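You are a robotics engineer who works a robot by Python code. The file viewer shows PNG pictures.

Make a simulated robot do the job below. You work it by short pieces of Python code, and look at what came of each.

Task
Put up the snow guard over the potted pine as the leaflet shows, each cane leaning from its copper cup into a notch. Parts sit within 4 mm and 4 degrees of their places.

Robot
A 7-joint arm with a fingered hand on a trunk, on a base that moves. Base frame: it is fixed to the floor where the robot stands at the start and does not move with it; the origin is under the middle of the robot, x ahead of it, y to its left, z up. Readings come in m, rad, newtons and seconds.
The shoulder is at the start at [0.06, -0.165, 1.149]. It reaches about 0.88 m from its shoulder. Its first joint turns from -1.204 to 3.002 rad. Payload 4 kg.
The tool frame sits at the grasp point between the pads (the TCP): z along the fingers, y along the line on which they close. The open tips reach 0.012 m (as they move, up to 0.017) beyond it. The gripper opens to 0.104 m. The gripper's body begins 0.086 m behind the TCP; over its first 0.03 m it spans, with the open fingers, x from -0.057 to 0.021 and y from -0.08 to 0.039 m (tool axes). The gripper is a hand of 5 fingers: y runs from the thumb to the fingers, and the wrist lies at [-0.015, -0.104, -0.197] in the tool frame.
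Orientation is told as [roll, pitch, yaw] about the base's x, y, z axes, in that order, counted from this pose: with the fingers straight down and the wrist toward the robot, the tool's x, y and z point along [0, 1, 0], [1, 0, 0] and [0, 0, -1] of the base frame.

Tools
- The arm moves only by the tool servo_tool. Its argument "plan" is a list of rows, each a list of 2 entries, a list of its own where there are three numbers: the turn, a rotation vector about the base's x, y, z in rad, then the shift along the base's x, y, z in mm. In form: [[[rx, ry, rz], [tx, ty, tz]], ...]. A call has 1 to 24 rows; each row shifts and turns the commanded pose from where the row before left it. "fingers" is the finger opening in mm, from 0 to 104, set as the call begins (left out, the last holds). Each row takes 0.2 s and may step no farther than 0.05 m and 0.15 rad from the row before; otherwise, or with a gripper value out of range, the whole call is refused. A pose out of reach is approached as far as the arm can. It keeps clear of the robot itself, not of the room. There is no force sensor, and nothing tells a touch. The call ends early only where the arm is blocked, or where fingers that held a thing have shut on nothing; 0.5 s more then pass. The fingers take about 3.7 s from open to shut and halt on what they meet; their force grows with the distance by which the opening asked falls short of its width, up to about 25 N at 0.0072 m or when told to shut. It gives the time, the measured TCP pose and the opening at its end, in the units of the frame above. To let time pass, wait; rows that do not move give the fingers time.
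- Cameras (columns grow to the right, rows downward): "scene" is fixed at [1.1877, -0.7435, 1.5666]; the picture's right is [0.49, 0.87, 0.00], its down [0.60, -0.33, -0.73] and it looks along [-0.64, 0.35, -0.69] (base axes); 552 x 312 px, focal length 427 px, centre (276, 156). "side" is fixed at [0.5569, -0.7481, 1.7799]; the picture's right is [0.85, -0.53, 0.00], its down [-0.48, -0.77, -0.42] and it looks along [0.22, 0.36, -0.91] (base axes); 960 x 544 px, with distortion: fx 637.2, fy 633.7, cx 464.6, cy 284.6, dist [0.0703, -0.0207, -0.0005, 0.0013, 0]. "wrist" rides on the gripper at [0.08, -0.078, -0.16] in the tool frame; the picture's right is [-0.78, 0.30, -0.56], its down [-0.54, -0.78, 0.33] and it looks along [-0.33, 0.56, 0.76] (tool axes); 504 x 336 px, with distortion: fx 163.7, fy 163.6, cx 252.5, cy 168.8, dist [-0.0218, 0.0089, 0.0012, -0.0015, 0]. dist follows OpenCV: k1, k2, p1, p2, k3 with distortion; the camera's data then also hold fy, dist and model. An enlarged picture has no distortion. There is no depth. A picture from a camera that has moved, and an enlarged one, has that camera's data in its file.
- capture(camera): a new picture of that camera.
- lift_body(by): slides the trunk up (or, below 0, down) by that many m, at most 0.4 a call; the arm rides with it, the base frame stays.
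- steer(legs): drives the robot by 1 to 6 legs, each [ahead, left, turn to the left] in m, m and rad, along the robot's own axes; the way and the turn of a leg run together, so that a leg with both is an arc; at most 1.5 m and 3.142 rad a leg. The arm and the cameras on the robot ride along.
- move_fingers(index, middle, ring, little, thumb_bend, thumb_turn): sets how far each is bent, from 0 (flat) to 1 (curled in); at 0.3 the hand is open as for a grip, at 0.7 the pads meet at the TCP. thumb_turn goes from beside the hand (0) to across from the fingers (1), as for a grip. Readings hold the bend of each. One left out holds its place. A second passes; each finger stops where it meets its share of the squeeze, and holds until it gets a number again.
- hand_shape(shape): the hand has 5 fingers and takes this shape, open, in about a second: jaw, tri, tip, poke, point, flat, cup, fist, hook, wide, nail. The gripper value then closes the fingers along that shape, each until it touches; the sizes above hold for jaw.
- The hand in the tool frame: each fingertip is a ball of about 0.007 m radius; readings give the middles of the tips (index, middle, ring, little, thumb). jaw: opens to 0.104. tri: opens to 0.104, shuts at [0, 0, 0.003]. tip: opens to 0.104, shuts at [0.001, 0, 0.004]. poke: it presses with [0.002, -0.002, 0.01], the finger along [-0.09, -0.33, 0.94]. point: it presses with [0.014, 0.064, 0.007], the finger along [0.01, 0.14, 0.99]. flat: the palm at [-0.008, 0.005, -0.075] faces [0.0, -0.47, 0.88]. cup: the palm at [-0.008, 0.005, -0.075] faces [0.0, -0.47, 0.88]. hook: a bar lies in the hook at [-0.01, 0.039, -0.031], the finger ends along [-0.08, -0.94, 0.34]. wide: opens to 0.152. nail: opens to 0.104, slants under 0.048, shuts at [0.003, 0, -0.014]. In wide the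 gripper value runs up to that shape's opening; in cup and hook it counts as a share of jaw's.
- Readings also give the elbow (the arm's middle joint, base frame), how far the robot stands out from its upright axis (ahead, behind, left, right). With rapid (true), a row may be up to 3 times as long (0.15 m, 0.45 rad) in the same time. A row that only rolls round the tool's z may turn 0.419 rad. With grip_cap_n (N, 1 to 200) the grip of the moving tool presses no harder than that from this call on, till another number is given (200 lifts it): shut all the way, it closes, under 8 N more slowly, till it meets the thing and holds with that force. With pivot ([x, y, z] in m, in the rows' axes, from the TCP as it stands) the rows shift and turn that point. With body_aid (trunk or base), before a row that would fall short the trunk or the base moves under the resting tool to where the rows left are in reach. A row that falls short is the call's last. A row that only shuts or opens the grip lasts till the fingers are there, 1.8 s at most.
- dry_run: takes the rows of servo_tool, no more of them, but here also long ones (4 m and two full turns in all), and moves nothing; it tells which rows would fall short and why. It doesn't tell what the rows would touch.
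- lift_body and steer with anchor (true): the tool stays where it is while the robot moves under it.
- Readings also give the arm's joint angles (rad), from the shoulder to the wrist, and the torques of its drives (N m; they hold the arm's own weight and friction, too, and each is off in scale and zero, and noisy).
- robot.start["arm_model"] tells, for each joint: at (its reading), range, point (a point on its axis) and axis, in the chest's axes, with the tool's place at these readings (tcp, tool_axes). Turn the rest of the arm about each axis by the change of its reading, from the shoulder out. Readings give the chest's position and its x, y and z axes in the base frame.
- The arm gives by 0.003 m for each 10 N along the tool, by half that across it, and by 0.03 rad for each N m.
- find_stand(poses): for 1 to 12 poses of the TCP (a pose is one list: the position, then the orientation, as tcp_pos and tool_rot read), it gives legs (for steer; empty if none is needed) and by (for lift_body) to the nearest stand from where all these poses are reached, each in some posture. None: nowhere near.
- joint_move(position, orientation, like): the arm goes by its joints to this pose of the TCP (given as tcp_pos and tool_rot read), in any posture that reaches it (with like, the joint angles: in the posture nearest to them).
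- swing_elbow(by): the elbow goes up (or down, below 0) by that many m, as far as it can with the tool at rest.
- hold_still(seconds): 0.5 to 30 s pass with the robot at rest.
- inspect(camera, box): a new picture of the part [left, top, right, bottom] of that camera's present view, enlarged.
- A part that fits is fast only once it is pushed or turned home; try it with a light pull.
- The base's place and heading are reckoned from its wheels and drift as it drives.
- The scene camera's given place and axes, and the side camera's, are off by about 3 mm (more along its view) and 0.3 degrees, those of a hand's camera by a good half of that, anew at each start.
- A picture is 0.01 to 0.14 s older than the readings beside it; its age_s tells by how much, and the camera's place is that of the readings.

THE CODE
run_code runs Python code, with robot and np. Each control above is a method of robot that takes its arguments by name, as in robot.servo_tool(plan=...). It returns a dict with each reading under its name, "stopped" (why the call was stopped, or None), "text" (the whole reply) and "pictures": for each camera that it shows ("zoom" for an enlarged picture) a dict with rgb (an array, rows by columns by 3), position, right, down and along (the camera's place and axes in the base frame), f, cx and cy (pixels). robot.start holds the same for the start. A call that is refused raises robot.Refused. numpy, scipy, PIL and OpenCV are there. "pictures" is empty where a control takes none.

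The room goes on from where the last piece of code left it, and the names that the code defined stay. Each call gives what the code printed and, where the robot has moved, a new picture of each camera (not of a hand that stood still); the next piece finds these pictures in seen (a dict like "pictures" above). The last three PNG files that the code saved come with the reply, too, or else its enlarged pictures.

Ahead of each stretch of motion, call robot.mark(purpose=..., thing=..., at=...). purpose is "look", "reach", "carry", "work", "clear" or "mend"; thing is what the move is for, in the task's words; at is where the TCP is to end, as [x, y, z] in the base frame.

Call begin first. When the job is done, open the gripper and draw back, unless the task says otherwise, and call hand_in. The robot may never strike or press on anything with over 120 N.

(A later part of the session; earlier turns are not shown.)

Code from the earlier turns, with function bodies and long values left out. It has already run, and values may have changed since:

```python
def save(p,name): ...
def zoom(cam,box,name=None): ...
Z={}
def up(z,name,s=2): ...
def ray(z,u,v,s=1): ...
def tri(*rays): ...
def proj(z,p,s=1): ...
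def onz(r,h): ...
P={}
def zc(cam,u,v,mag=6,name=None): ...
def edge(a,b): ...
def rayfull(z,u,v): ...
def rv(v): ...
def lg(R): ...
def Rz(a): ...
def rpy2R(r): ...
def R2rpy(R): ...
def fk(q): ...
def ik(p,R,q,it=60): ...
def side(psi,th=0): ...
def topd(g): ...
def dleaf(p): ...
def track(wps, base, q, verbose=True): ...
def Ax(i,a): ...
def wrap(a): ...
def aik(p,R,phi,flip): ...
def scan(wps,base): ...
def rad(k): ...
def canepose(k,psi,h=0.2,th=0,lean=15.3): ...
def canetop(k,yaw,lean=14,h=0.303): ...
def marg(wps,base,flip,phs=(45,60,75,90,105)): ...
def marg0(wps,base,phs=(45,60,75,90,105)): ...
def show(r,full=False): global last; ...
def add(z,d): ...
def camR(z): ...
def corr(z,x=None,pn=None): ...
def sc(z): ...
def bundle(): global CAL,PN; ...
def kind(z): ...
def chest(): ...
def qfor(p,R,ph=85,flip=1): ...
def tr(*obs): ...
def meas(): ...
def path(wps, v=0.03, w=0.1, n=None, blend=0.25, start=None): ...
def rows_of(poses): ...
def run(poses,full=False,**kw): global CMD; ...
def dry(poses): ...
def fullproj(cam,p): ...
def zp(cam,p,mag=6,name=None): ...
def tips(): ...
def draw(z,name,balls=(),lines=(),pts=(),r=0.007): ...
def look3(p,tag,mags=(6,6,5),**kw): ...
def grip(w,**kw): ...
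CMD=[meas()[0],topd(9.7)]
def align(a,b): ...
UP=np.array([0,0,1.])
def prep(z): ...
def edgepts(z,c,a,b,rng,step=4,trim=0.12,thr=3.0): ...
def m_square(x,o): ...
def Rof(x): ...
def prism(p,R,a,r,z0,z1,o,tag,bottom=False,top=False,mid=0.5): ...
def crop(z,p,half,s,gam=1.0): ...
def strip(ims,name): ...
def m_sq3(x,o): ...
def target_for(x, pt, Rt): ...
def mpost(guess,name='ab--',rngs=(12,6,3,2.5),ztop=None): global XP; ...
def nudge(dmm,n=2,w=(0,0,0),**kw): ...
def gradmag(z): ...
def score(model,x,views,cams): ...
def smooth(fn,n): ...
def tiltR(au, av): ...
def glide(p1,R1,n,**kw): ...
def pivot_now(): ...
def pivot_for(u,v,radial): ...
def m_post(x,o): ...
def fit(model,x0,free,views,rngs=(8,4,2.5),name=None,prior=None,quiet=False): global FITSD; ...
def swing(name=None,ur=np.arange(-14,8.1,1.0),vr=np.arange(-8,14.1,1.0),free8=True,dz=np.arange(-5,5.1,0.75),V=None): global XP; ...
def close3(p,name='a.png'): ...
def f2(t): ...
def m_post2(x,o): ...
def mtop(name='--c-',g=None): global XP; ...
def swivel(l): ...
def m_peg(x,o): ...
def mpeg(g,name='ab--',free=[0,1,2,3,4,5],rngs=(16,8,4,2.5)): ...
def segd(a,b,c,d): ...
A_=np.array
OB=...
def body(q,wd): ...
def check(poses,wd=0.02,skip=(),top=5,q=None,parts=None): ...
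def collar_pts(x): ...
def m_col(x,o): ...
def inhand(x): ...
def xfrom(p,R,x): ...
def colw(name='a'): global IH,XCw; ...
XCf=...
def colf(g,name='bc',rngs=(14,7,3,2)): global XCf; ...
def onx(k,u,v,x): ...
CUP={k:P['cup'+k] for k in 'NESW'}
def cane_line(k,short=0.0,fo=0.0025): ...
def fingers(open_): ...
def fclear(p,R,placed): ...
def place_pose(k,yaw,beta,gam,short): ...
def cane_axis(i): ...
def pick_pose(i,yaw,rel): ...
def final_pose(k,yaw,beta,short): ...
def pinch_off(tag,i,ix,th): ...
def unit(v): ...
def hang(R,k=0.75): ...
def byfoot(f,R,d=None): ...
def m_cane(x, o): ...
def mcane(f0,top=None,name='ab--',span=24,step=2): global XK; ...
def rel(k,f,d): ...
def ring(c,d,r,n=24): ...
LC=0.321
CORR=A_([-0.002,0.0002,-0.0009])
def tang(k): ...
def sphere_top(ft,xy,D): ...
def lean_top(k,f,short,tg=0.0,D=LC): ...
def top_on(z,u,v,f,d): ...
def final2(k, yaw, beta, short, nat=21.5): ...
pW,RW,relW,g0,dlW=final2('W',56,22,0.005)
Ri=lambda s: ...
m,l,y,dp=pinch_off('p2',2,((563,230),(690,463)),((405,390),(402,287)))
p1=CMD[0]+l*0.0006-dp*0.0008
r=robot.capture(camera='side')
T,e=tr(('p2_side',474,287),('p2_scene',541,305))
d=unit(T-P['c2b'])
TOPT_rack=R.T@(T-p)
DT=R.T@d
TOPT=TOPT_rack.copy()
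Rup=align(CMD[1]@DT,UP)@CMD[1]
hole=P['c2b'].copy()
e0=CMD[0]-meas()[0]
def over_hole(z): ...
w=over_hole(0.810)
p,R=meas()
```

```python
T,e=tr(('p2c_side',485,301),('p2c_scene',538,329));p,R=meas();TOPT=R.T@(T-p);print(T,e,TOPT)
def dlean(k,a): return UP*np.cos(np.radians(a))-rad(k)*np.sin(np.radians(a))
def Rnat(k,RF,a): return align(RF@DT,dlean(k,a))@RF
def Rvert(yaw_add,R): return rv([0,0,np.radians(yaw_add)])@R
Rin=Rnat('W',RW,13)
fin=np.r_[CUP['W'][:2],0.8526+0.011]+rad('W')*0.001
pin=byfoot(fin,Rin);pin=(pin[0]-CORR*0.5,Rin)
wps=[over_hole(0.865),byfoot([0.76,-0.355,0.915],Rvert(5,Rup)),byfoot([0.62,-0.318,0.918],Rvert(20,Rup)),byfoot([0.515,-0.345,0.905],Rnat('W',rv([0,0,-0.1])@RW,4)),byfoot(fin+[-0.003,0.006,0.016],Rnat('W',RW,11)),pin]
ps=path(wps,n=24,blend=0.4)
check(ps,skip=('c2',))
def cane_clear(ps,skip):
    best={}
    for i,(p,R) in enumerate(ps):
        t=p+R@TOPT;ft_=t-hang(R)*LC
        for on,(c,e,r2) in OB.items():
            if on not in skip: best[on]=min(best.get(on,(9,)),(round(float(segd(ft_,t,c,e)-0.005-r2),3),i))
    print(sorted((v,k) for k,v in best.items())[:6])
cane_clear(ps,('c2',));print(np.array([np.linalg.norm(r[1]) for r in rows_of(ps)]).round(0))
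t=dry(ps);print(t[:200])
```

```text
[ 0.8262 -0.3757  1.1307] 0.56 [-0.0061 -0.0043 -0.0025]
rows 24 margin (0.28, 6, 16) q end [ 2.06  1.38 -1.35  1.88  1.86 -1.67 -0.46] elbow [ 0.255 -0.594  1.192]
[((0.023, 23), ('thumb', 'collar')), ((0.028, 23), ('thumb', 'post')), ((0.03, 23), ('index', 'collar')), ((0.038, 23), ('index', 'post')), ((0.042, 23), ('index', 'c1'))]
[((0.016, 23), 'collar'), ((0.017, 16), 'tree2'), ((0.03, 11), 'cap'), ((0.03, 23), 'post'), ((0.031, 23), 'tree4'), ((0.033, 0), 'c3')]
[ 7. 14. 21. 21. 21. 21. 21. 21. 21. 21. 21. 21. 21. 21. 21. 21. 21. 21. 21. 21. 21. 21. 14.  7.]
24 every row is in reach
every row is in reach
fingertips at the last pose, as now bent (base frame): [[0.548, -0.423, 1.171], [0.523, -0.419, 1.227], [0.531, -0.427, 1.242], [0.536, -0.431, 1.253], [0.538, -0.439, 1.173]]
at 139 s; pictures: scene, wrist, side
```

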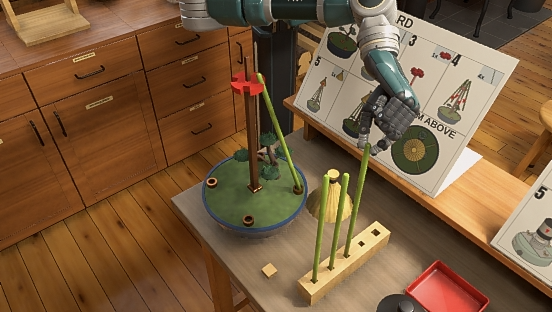

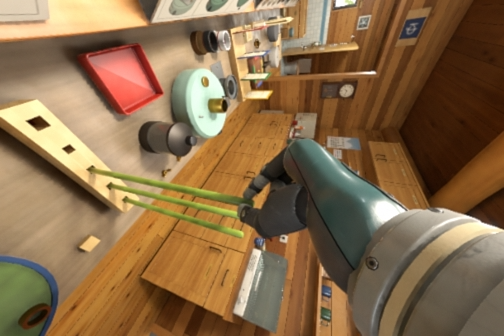

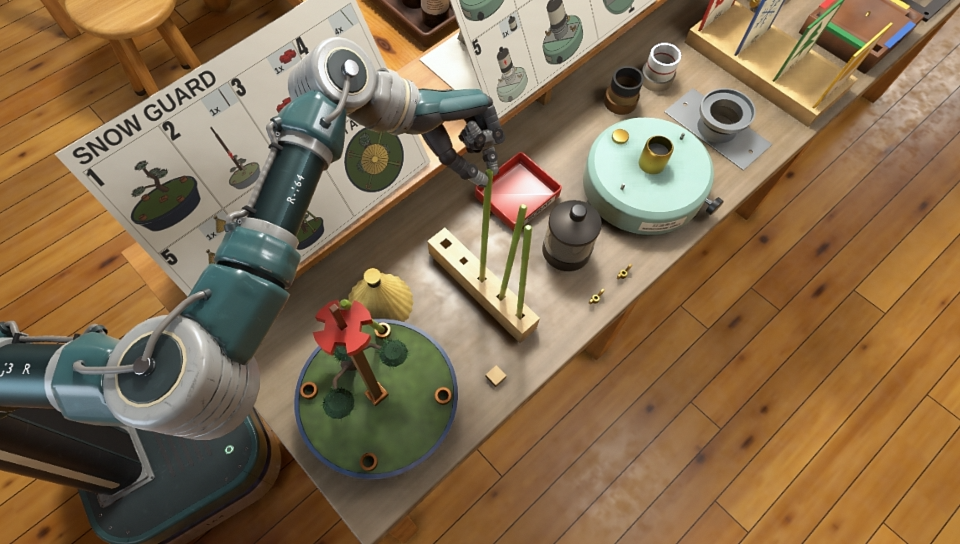

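```python
w0=over_hole(0.865)
TOPT=A_([-0.0057,-0.0018,-0.0032])
pin=byfoot(fin-CORR,Rin)
wps=[w0,byfoot([0.76,-0.355,0.915],Rvert(5,Rup)),byfoot([0.62,-0.316,0.918],Rvert(20,Rup)),byfoot([0.51,-0.337,0.905],Rnat('W',rv([0,0,-0.1])@RW,4)),byfoot(fin+[-0.002,0.008,0.016],Rnat('W',RW,11)),pin]
ps=path(wps,n=24,blend=0.4);cane_clear(ps,('c2',))
robot.mark(purpose='carry',thing='cane',at=list(map(float,pin[0])))
run(ps,1)
f,d,V=mcane(fin,name='abc-');rel('W',f,d);print(d,hang(meas()[1]))
```

```text
[((0.015, 23), 'collar'), ((0.024, 16), 'tree2'), ((0.029, 11), 'cap'), ((0.029, 23), 'post'), ((0.031, 23), 'tree4'), ((0.032, 23), 'treetop')]
stopped None t 143.9 tcp [0.5433, -0.4326, 1.1767] rot [-0.541, 0.002, 0.982] w 0.0063
  q [2.1, 1.567, -1.365, 2.082, 1.791, -1.401, -0.569] tau [5.41, -3.07, 4.92, -2.09, -0.08, 0.91, 0.04] elb [0.1983, -0.6036, 1.1626]
  tips [[0.0008, 0.0093, 0.0042], [-0.0076, -0.0039, -0.0557], [-0.0251, -0.0046, -0.0634], [-0.0358, -0.0057, -0.0692], [0.0001, -0.0124, 0.0037]] bend [0.68, 0.99, 1.0, 1.0, 0.66, 1.0] base [0.1196, -0.0983, -0.002] chest [0.1224, -0.1034, 1.147] [[1.0, -0.0017, -0.0011], [0.0017, 1.0, 0.0038], [0.0011, -0.0038, 1.0]]
  rows 24 err mm [-1.6 -1.2  1.5] mrad [-1.5 -3.6  1.2]
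  fit n 526 med 0.86 inl 0.46
top vs reading [-0.8  1.9 -1.1]
W foot radial 0.3 tang 10.7 over soil 23.9 | lean 9.52 side -1.96 | at collar: short 30.7 tang 1.0
[ 0.1554 -0.0658  0.9857] [ 0.137 -0.095  0.986]
at 144 s; pictures: scene, wrist, side, a.png, b.png, c.png
```

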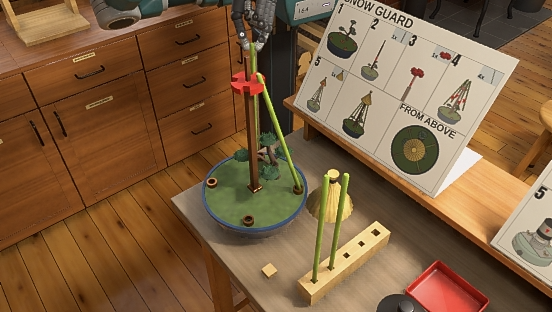

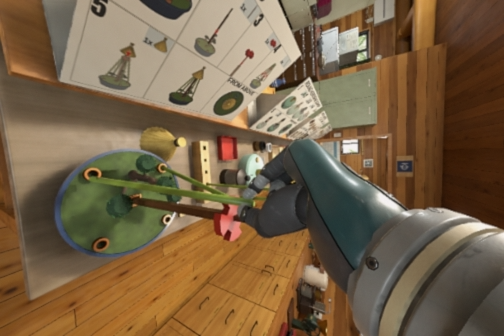

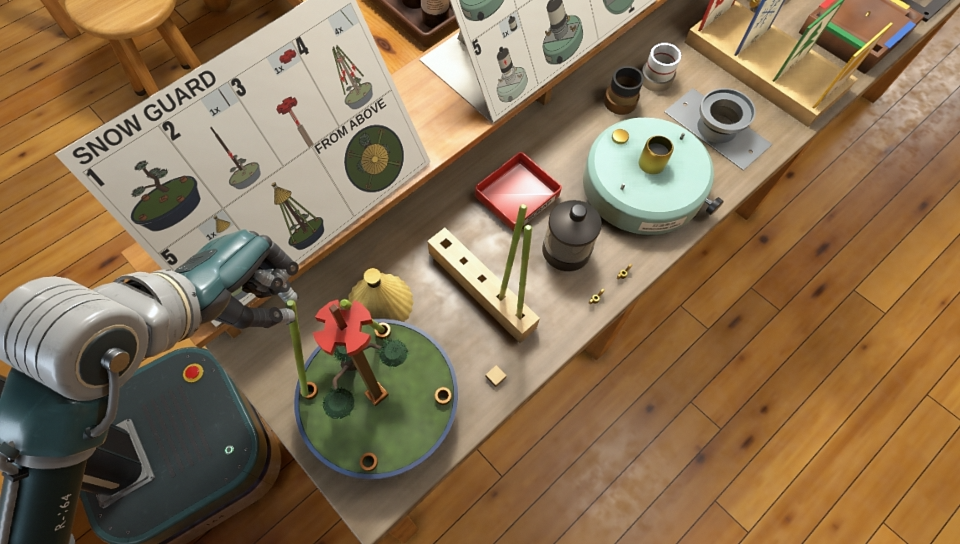

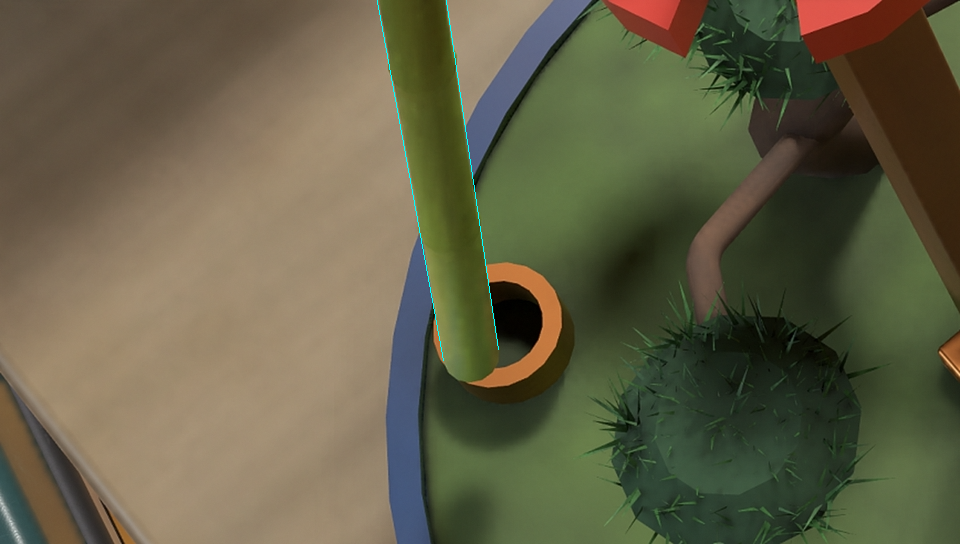

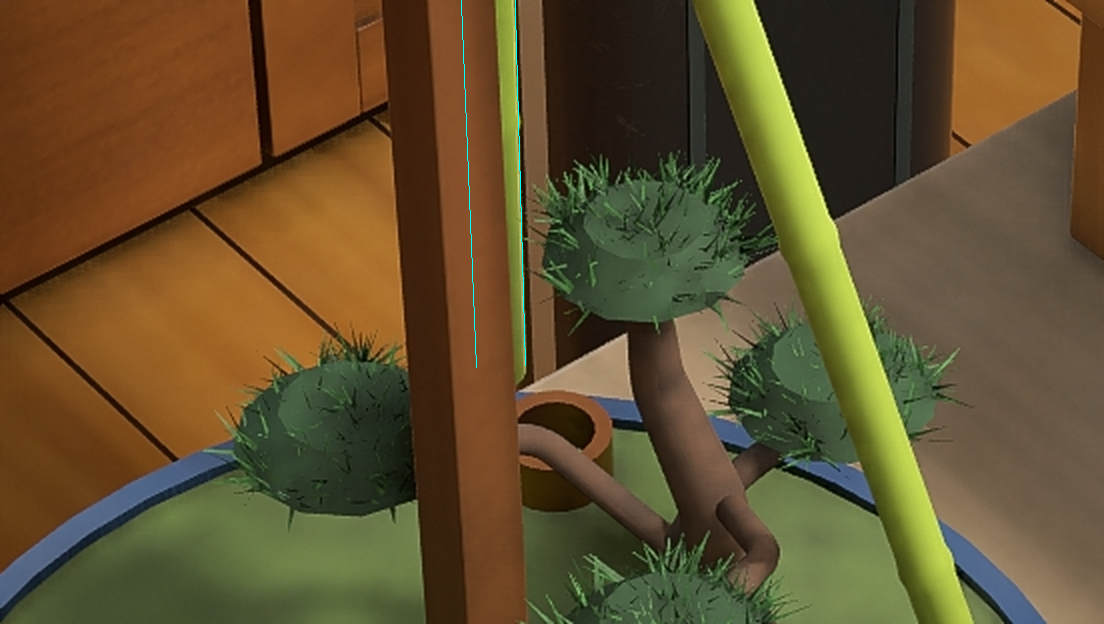

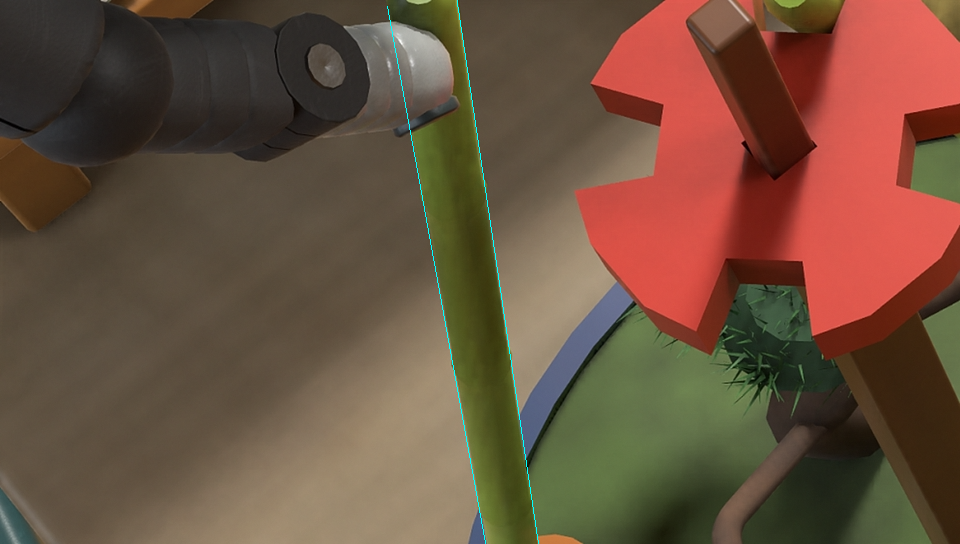

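```python
f,d,V=mcane(f,span=8,name='----');rel('W',f,d)
look3(f+d*LC,'w0',mags=(9,8,0),pts=[f+d*LC])
z=zp('wrist',f,6);draw(z,'c.png',pts=[f,CUP['W']])
```

```text
fit n 487 med 1.27 inl 0.29
top vs reading [-0.6  2.6 -1. ]
W foot radial -1.2 tang 16.0 over soil 24.0 | lean 9.20 side -3.03 | at collar: short 30.7 tang 1.2
at 144 s; pictures: a.png, b.png, c.png
```

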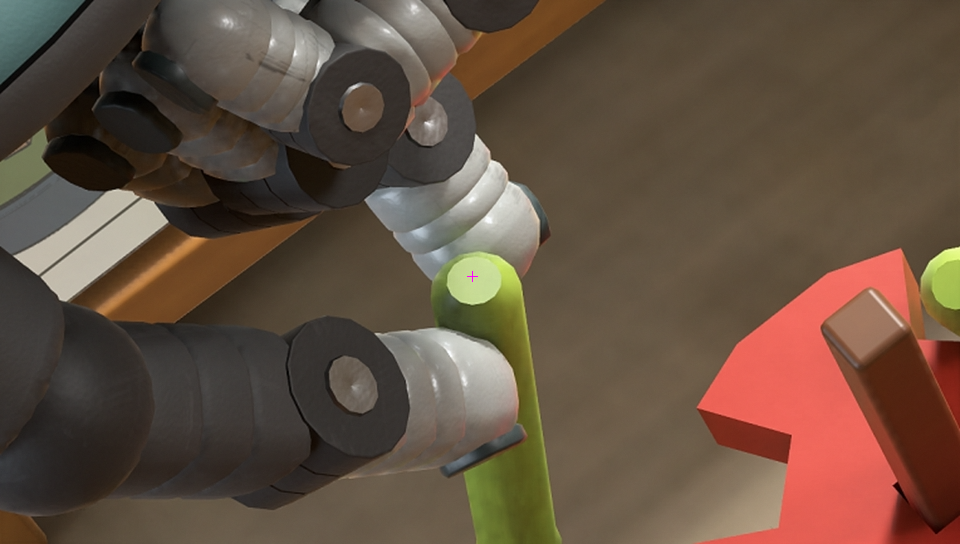

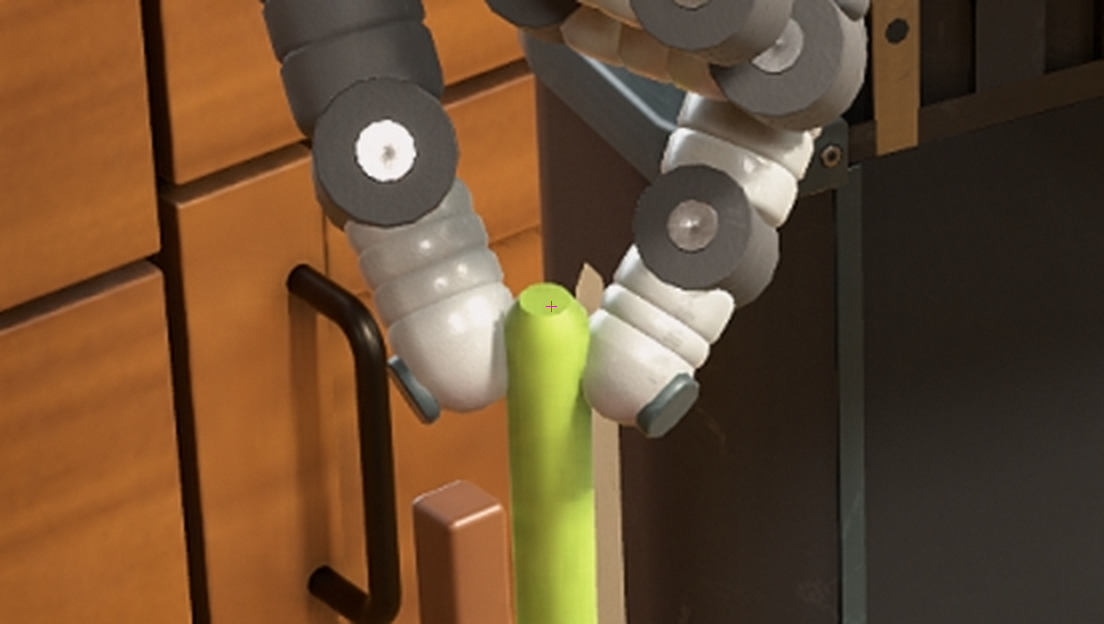

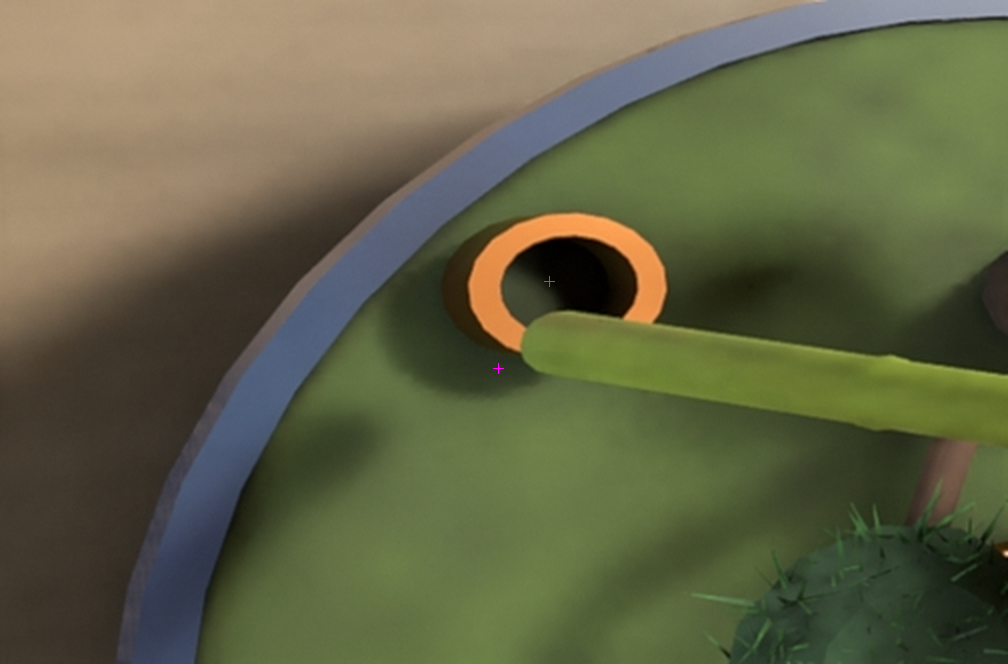

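```python
T,e=tr(('w0_side',474,280),('w0_scene',545,300));print(T,e)
p,R=meas();print('top-reading',((T-p-R@TOPT)*1000).round(1))
z=zp('side',CUP['W']+[0,0,0.01],10);Z['wf']=z
f1=np.r_[CUP['W'][:2],0.8649]+rad('W')*0.0003+np.cross(UP,rad('W'))*0.0107
draw(z,'a.png',balls=[f1+unit(T-f1)*0.005],r=0.005,pts=[CUP['W']])
z=zp('wrist',f1,6);draw(z,'c.png',balls=[f1+unit(T-f1)*0.005],r=0.005,pts=[CUP['W']])
```

```text
[ 0.5443 -0.4341  1.1823] 0.23
top-reading [-0.7  1.8 -0.1]
at 144 s; pictures: a.png, c.png
```

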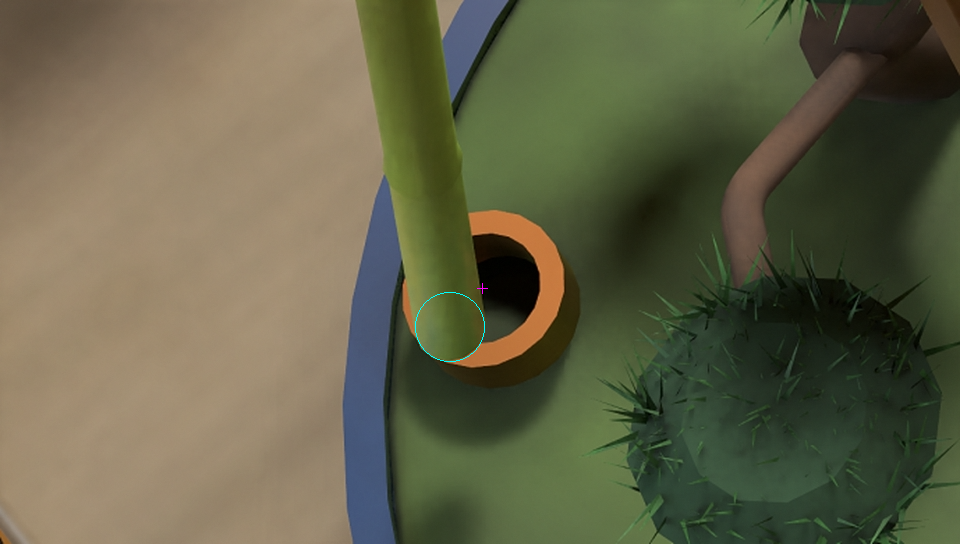

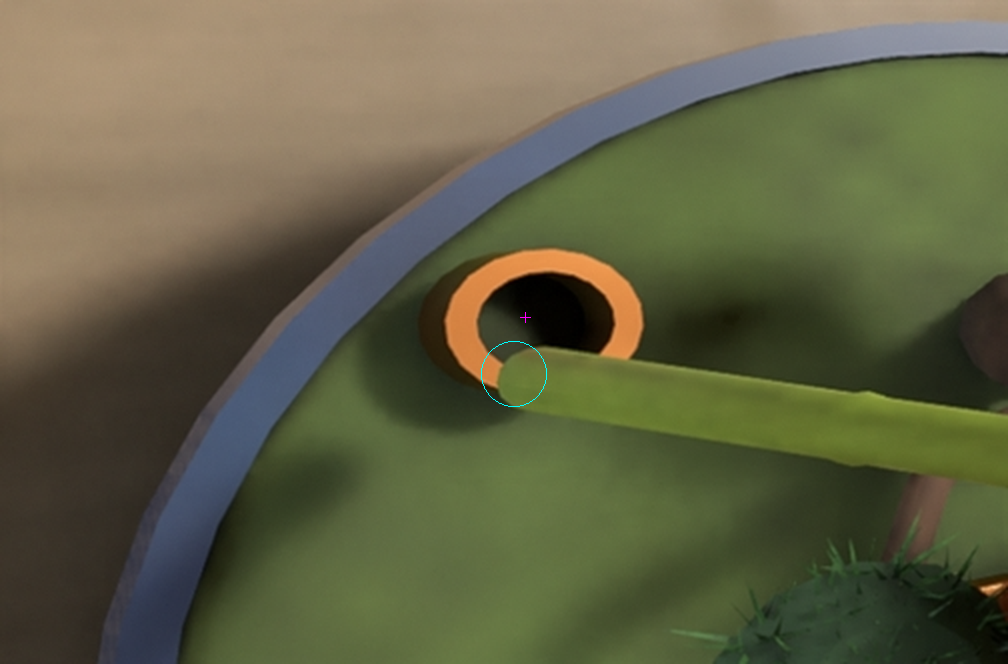

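```python
COLC=XCf[:3].copy();print(COLC)
def setDT(d,R,k=0.75):
    n=(d/d[2])[:2]
    v=np.r_[n/k,1];v=unit(v)
    for _ in range(20):
        h=unit(UP+k*(v-UP));v=unit(v+(d-h)/k)
    return R.T@v
d=unit(T-np.r_[f1[:2],0.8659]);f=T-d*LC
DT=setDT(d,CMD[1]);TC=CMD[1].T@(T-CMD[0]);print(DT,hang(CMD[1]),d,TC)
def cmdfoot(f,R,d=None): return (A_(f)+(hang(R) if d is None else d)*LC-R@TC,R)
R1=Rnat('W',CMD[1],13);R1=rv(0.85*lg(R1@CMD[1].T))@CMD[1]
ft=np.r_[CUP['W'][:2],0.8526+0.003]+rad('W')*0.0005
w=cmdfoot(ft,R1);print(w[0]-CMD[0])
robot.mark(purpose='carry',thing='cane',at=list(map(float,w[0])))
glide(w[0],w[1],4)
def footpic(k,f,d,tag='wf'):
    z=zp('side',CUP[k]+[0,0,0.005],10);Z[tag]=z;draw(z,'a.png',balls=[f+d*0.005],r=0.005,pts=[CUP[k]])
    z=zp('wrist',CUP[k],6);draw(z,'c.png',balls=[f+d*0.005],r=0.005,pts=[CUP[k]])
footpic('W',ft,hang(R1))
```

```text
[ 0.5803 -0.4623  1.1322]
[-0.6883  0.0393 -0.7244] [ 0.1558 -0.0662  0.9856] [ 0.1558 -0.0662  0.9856] [-0.0045 -0.0025 -0.0056]
[ 0.0016  0.001  -0.0102]
stopped None t 145.0 tcp [0.546, -0.4317, 1.1674] rot [-0.533, -0.035, 0.975] w 0.0063
  q [2.077, 1.599, -1.379, 2.103, 1.787, -1.34, -0.562] tau [4.51, -3.58, 4.78, -1.97, -0.14, 0.98, 0.08] elb [0.1883, -0.6043, 1.1567]
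  rows 4 err mm [-0.5 -1.2  2.5] mrad [0.6 0.2 2.9]
at 145 s; pictures: scene, wrist, side, a.png, c.png
```

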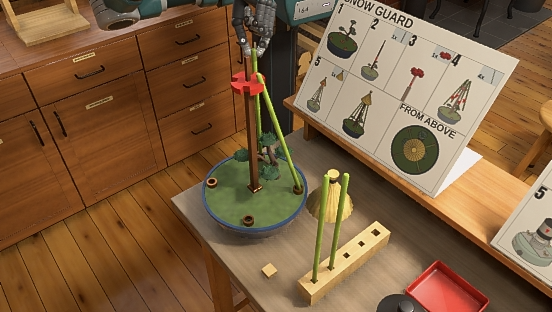

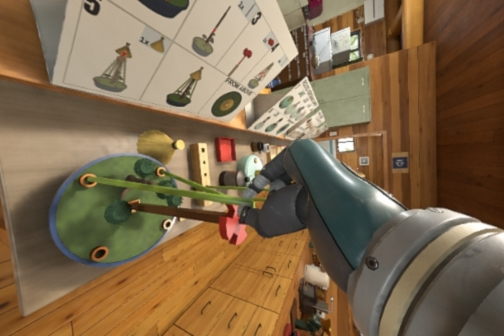

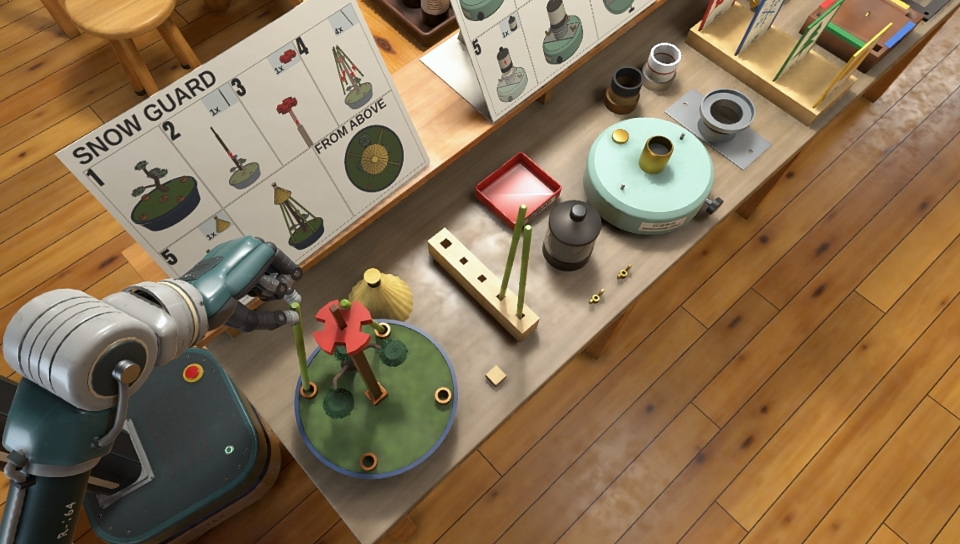

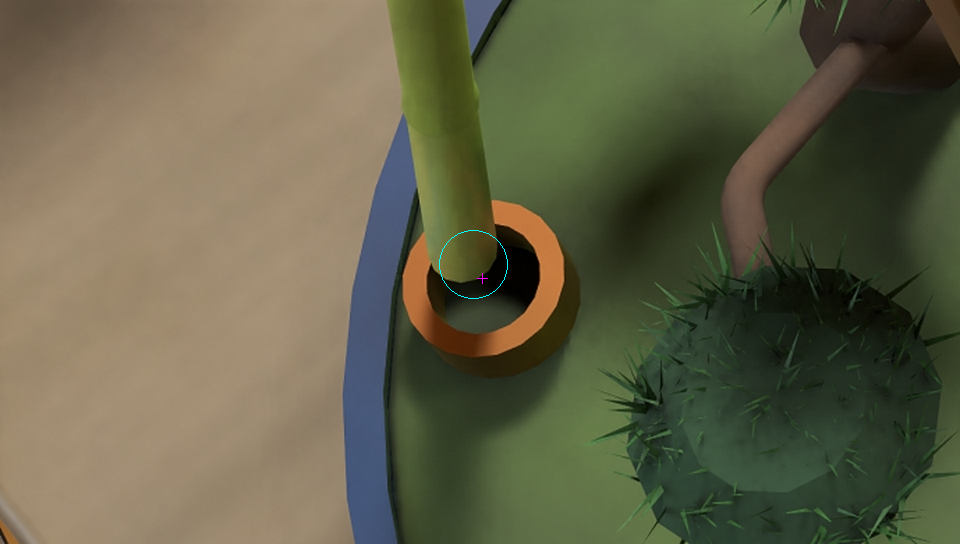

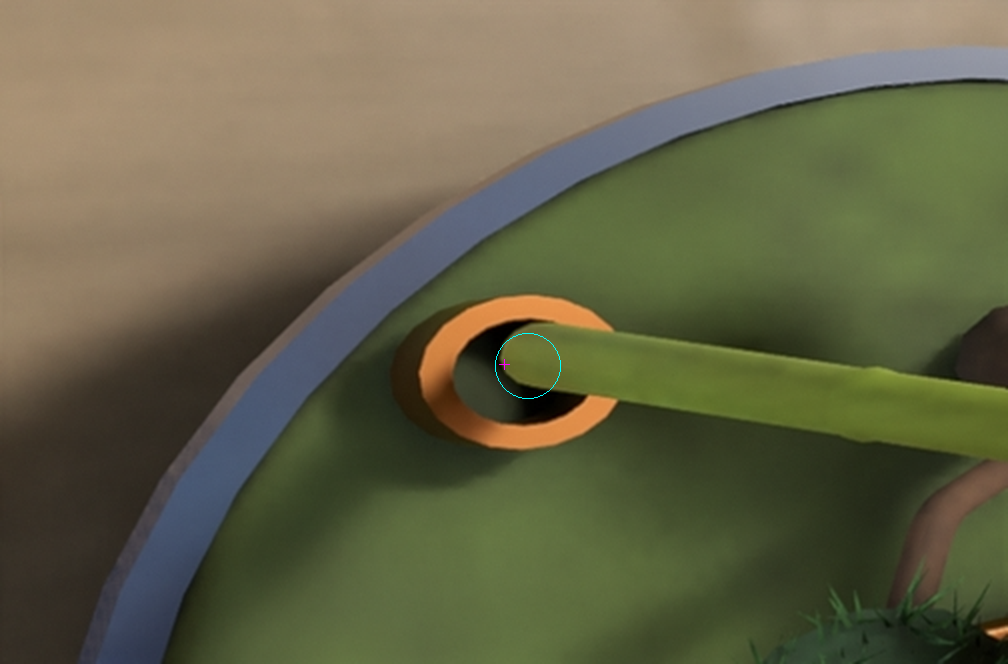

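```python
def footpx(T,u,v,tag='wf'):
    z=Z[tag];o,r=ray(corr(z),u,v,sc(z));b=r@(o-T);c=(o-T)@(o-T)-(LC-0.005)**2;t=-b+np.sqrt(b*b-c)
    d=unit(T-(o+r*t));return T-d*LC,d
T=CMD[0]+CMD[1]@TC+[0,0,0.0005]
f,d=footpx(T,462,248);rel('W',f,d)
DT=setDT(d,CMD[1])
def Rhang(R,d): 
    v=R@setDT(d,R);return align(R@DT,v)@R
def leanpose(k,R,short,zf,over=1.5,fo=0.004,tg=0.0):
    f=np.r_[CUP[k][:2],zf]+rad(k)*fo;d=unit(lean_top(k,f,short,tg)-f)
    return cmdfoot(f,Rhang(R,unit(d-rad(k)*np.radians(over))),d)
R=CMD[1]
wps=[leanpose('W',R,0.029,0.855,0,0.0003),leanpose('W',R,0.027,0.847,0,0.001),leanpose('W',R,0.020,0.843,1.0),leanpose('W',R,0.009,0.8425,1.5)]
for w in wps: print(w[0],lg(w[1]@R.T),round(fclear(w[0]+[-0.001,0,0.001],w[1],['N']),4))
ps=[wps[0],wps[0]]+path(wps[1:],start=wps[0],n=9)
ps[0]=((CMD[0]+wps[0][0])/2,rv(0.6*lg(wps[0][1]@R.T))@R)
print(np.array([p for p,_ in ps]))
check(ps,skip=('c2',))
```

```text
W foot radial 2.4 tang -2.2 over soil 15.4 | lean 10.07 side 0.09 | at collar: short 27.7 tang -4.3
[ 0.5425 -0.4332  1.1647] [-0.0016 -0.0192 -0.0023] 0.0347
[ 0.5432 -0.4335  1.1565] [ 0.0017 -0.0138 -0.0022] 0.0339
[ 0.5484 -0.4371  1.1507] [ 0.0379  0.039  -0.002 ] 0.0262
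[ 0.5574 -0.4433  1.1478] [ 0.071   0.0872 -0.0019] 0.0133
[[ 0.5445 -0.4318  1.1648]
 [ 0.5425 -0.4332  1.1647]
 [ 0.5427 -0.4333  1.1626]
 [ 0.543  -0.4335  1.1584]
 [ 0.5446 -0.4345  1.1549]
 [ 0.5463 -0.4357  1.153 ]
 [ 0.5482 -0.4369  1.1512]
 [ 0.5509 -0.4388  1.1499]
 [ 0.5542 -0.441   1.1489]
 [ 0.5563 -0.4425  1.1482]
 [ 0.5574 -0.4433  1.1478]]
rows 11 margin (0.39, 6, 0) q end [ 2.02  1.39 -1.41  1.77  1.92 -1.62 -0.52] elbow [ 0.25  -0.596  1.184]
[((-0.006, 10), ('thumb', 'collar')), ((0.001, 10), ('index', 'collar')), ((0.011, 10), ('knuck', 'post')), ((0.013, 10), ('thumb', 'post')), ((0.02, 10), ('index', 'post'))]
at 145 s; pictures: none, as the robot has not moved
```

```python
robot.mark(purpose='carry',thing='cane',at=list(map(float,ps[-1][0])))
run(ps,1)
T=CMD[0]+CMD[1]@TC
ft=np.r_[CUP['W'][:2],0.8425]+rad('W')*0.004
footpic('W',ft,unit(T-ft))
for cam,m,n in (('side',8,'b'),('scene',7,'c')):
    Z['w1_'+cam]=z=zp(cam,T+[0.005,0,-0.005],m);draw(z,n+'.png',pts=[T])
```

```text
stopped None t 147.6 tcp [0.5561, -0.444, 1.1482] rot [-0.427, -0.043, 0.967] w 0.0063
  q [2.026, 1.588, -1.407, 2.011, 1.845, -1.335, -0.607] tau [4.77, -2.94, 5.16, -1.76, -0.05, 1.03, 0.05] elb [0.1895, -0.6071, 1.1588]
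  tips [[0.0008, 0.0093, 0.0042], [-0.0076, -0.0039, -0.0557], [-0.0251, -0.0046, -0.0634], [-0.0358, -0.0057, -0.0692], [0.0001, -0.0124, 0.0037]] bend [0.68, 0.99, 1.0, 1.0, 0.66, 1.0] base [0.1196, -0.0983, -0.002] chest [0.1222, -0.1035, 1.147] [[1.0, -0.0018, -0.001], [0.0018, 1.0, 0.0039], [0.001, -0.0039, 1.0]]
  rows 11 err mm [-1.3 -0.7  0.4] mrad [-3.9 -4.2  0.9]
at 148 s; pictures: scene, wrist, side, a.png, b.png, c.png
```

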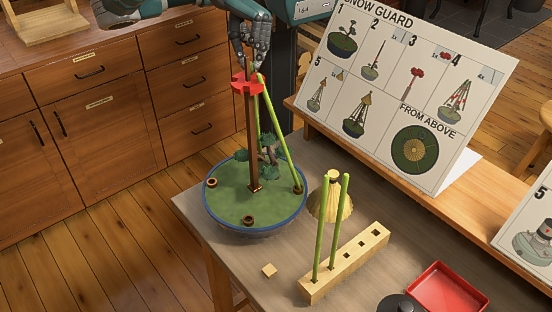

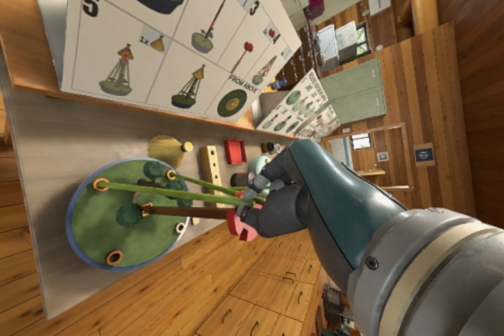

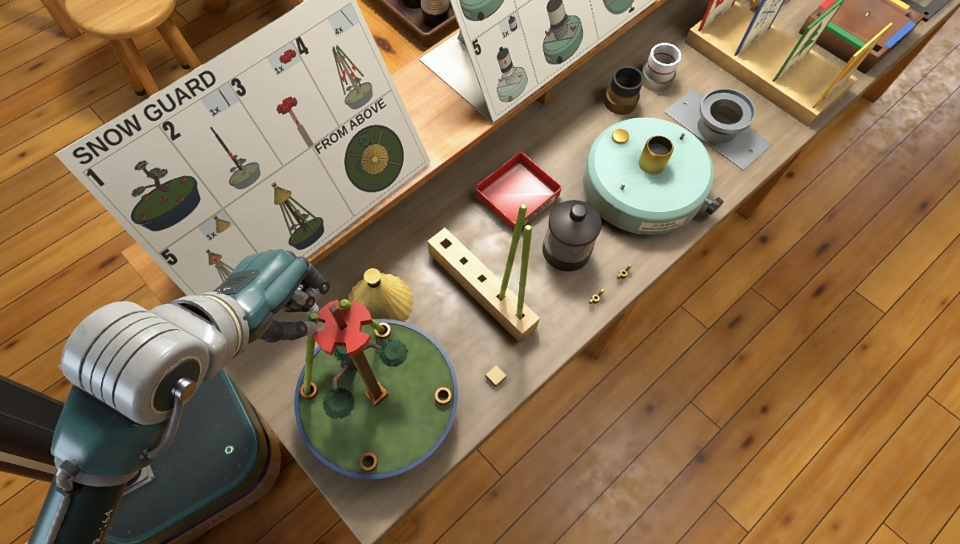

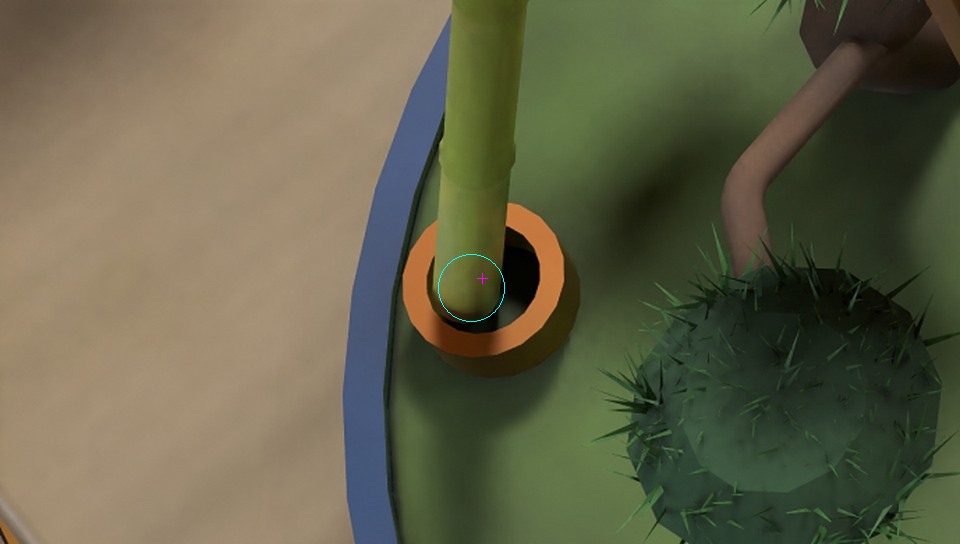

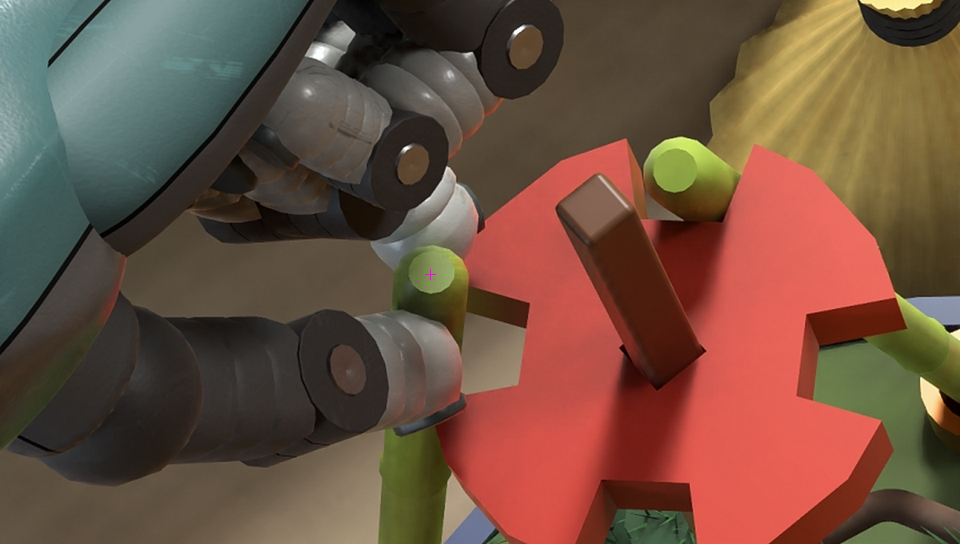

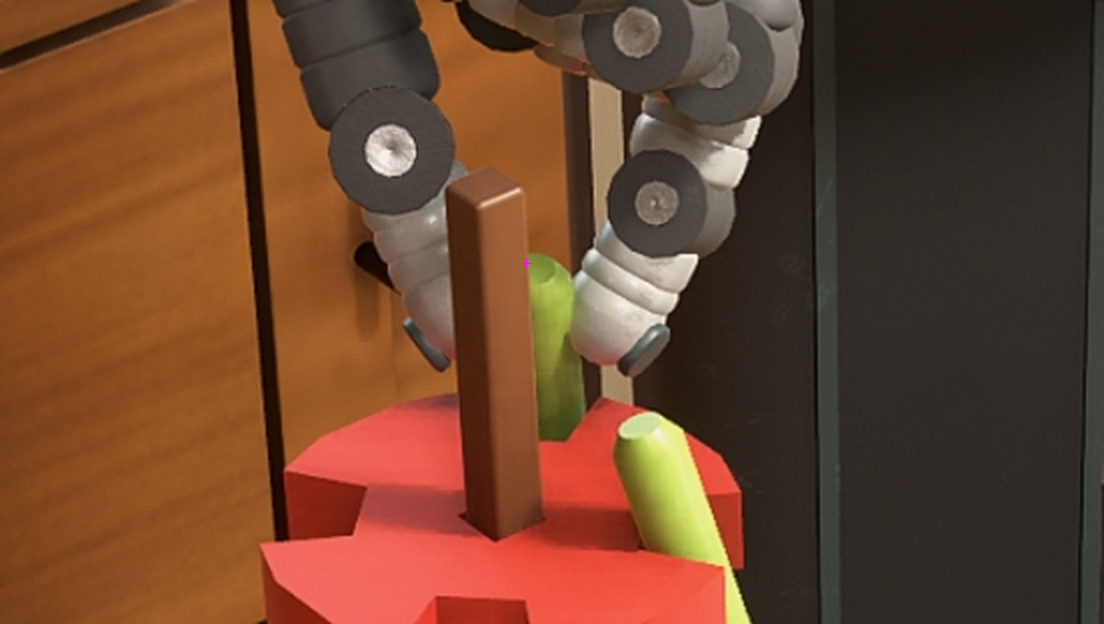

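```python
T,e=tr(('w1_side',432,270),('w1_scene',535,269));f,d=footpx(T,468,287);rel('W',f,d);print(T,e,f)
TC=CMD[1].T@(T-CMD[0])
w=leanpose('W',CMD[1],0.003,0.8402,1.2)
print(w[0]-CMD[0],fclear(w[0],w[1],['N']))
robot.mark(purpose='carry',thing='cane',at=list(map(float,w[0])))
glide(w[0],w[1],3)
T=CMD[0]+CMD[1]@TC
ft=np.r_[CUP['W'][:2],0.8402]+rad('W')*0.004
footpic('W',ft,unit(T-ft))
for cam,m,n in (('side',8,'b'),('scene',7,'c')):
    Z['w1_'+cam]=z=zp(cam,T+[0.005,0,-0.005],m);draw(z,n+'.png',pts=[T])
```

```text
W foot radial 4.7 tang -0.3 over soil 0.8 | lean 13.58 side 0.37 | at collar: short 8.9 tang -1.0
[ 0.5578 -0.4458  1.1538] 0.03 [ 0.4969 -0.4012  0.8418]
[ 0.0039 -0.0039 -0.0027] 0.0054995646206750575
stopped None t 148.4 tcp [0.5601, -0.4461, 1.1455] rot [-0.407, -0.054, 0.968] w 0.0063
  q [2.016, 1.587, -1.412, 1.986, 1.861, -1.33, -0.62] tau [5.05, -2.32, 5.16, -0.97, 0.03, 0.86, 0.05] elb [0.1905, -0.6049, 1.158]
  rows 3 err mm [-1.2  1.1  0.4] mrad [ 7.3 -7.7  2.5]
at 148 s; pictures: scene, wrist, side, a.png, b.png, c.png
```

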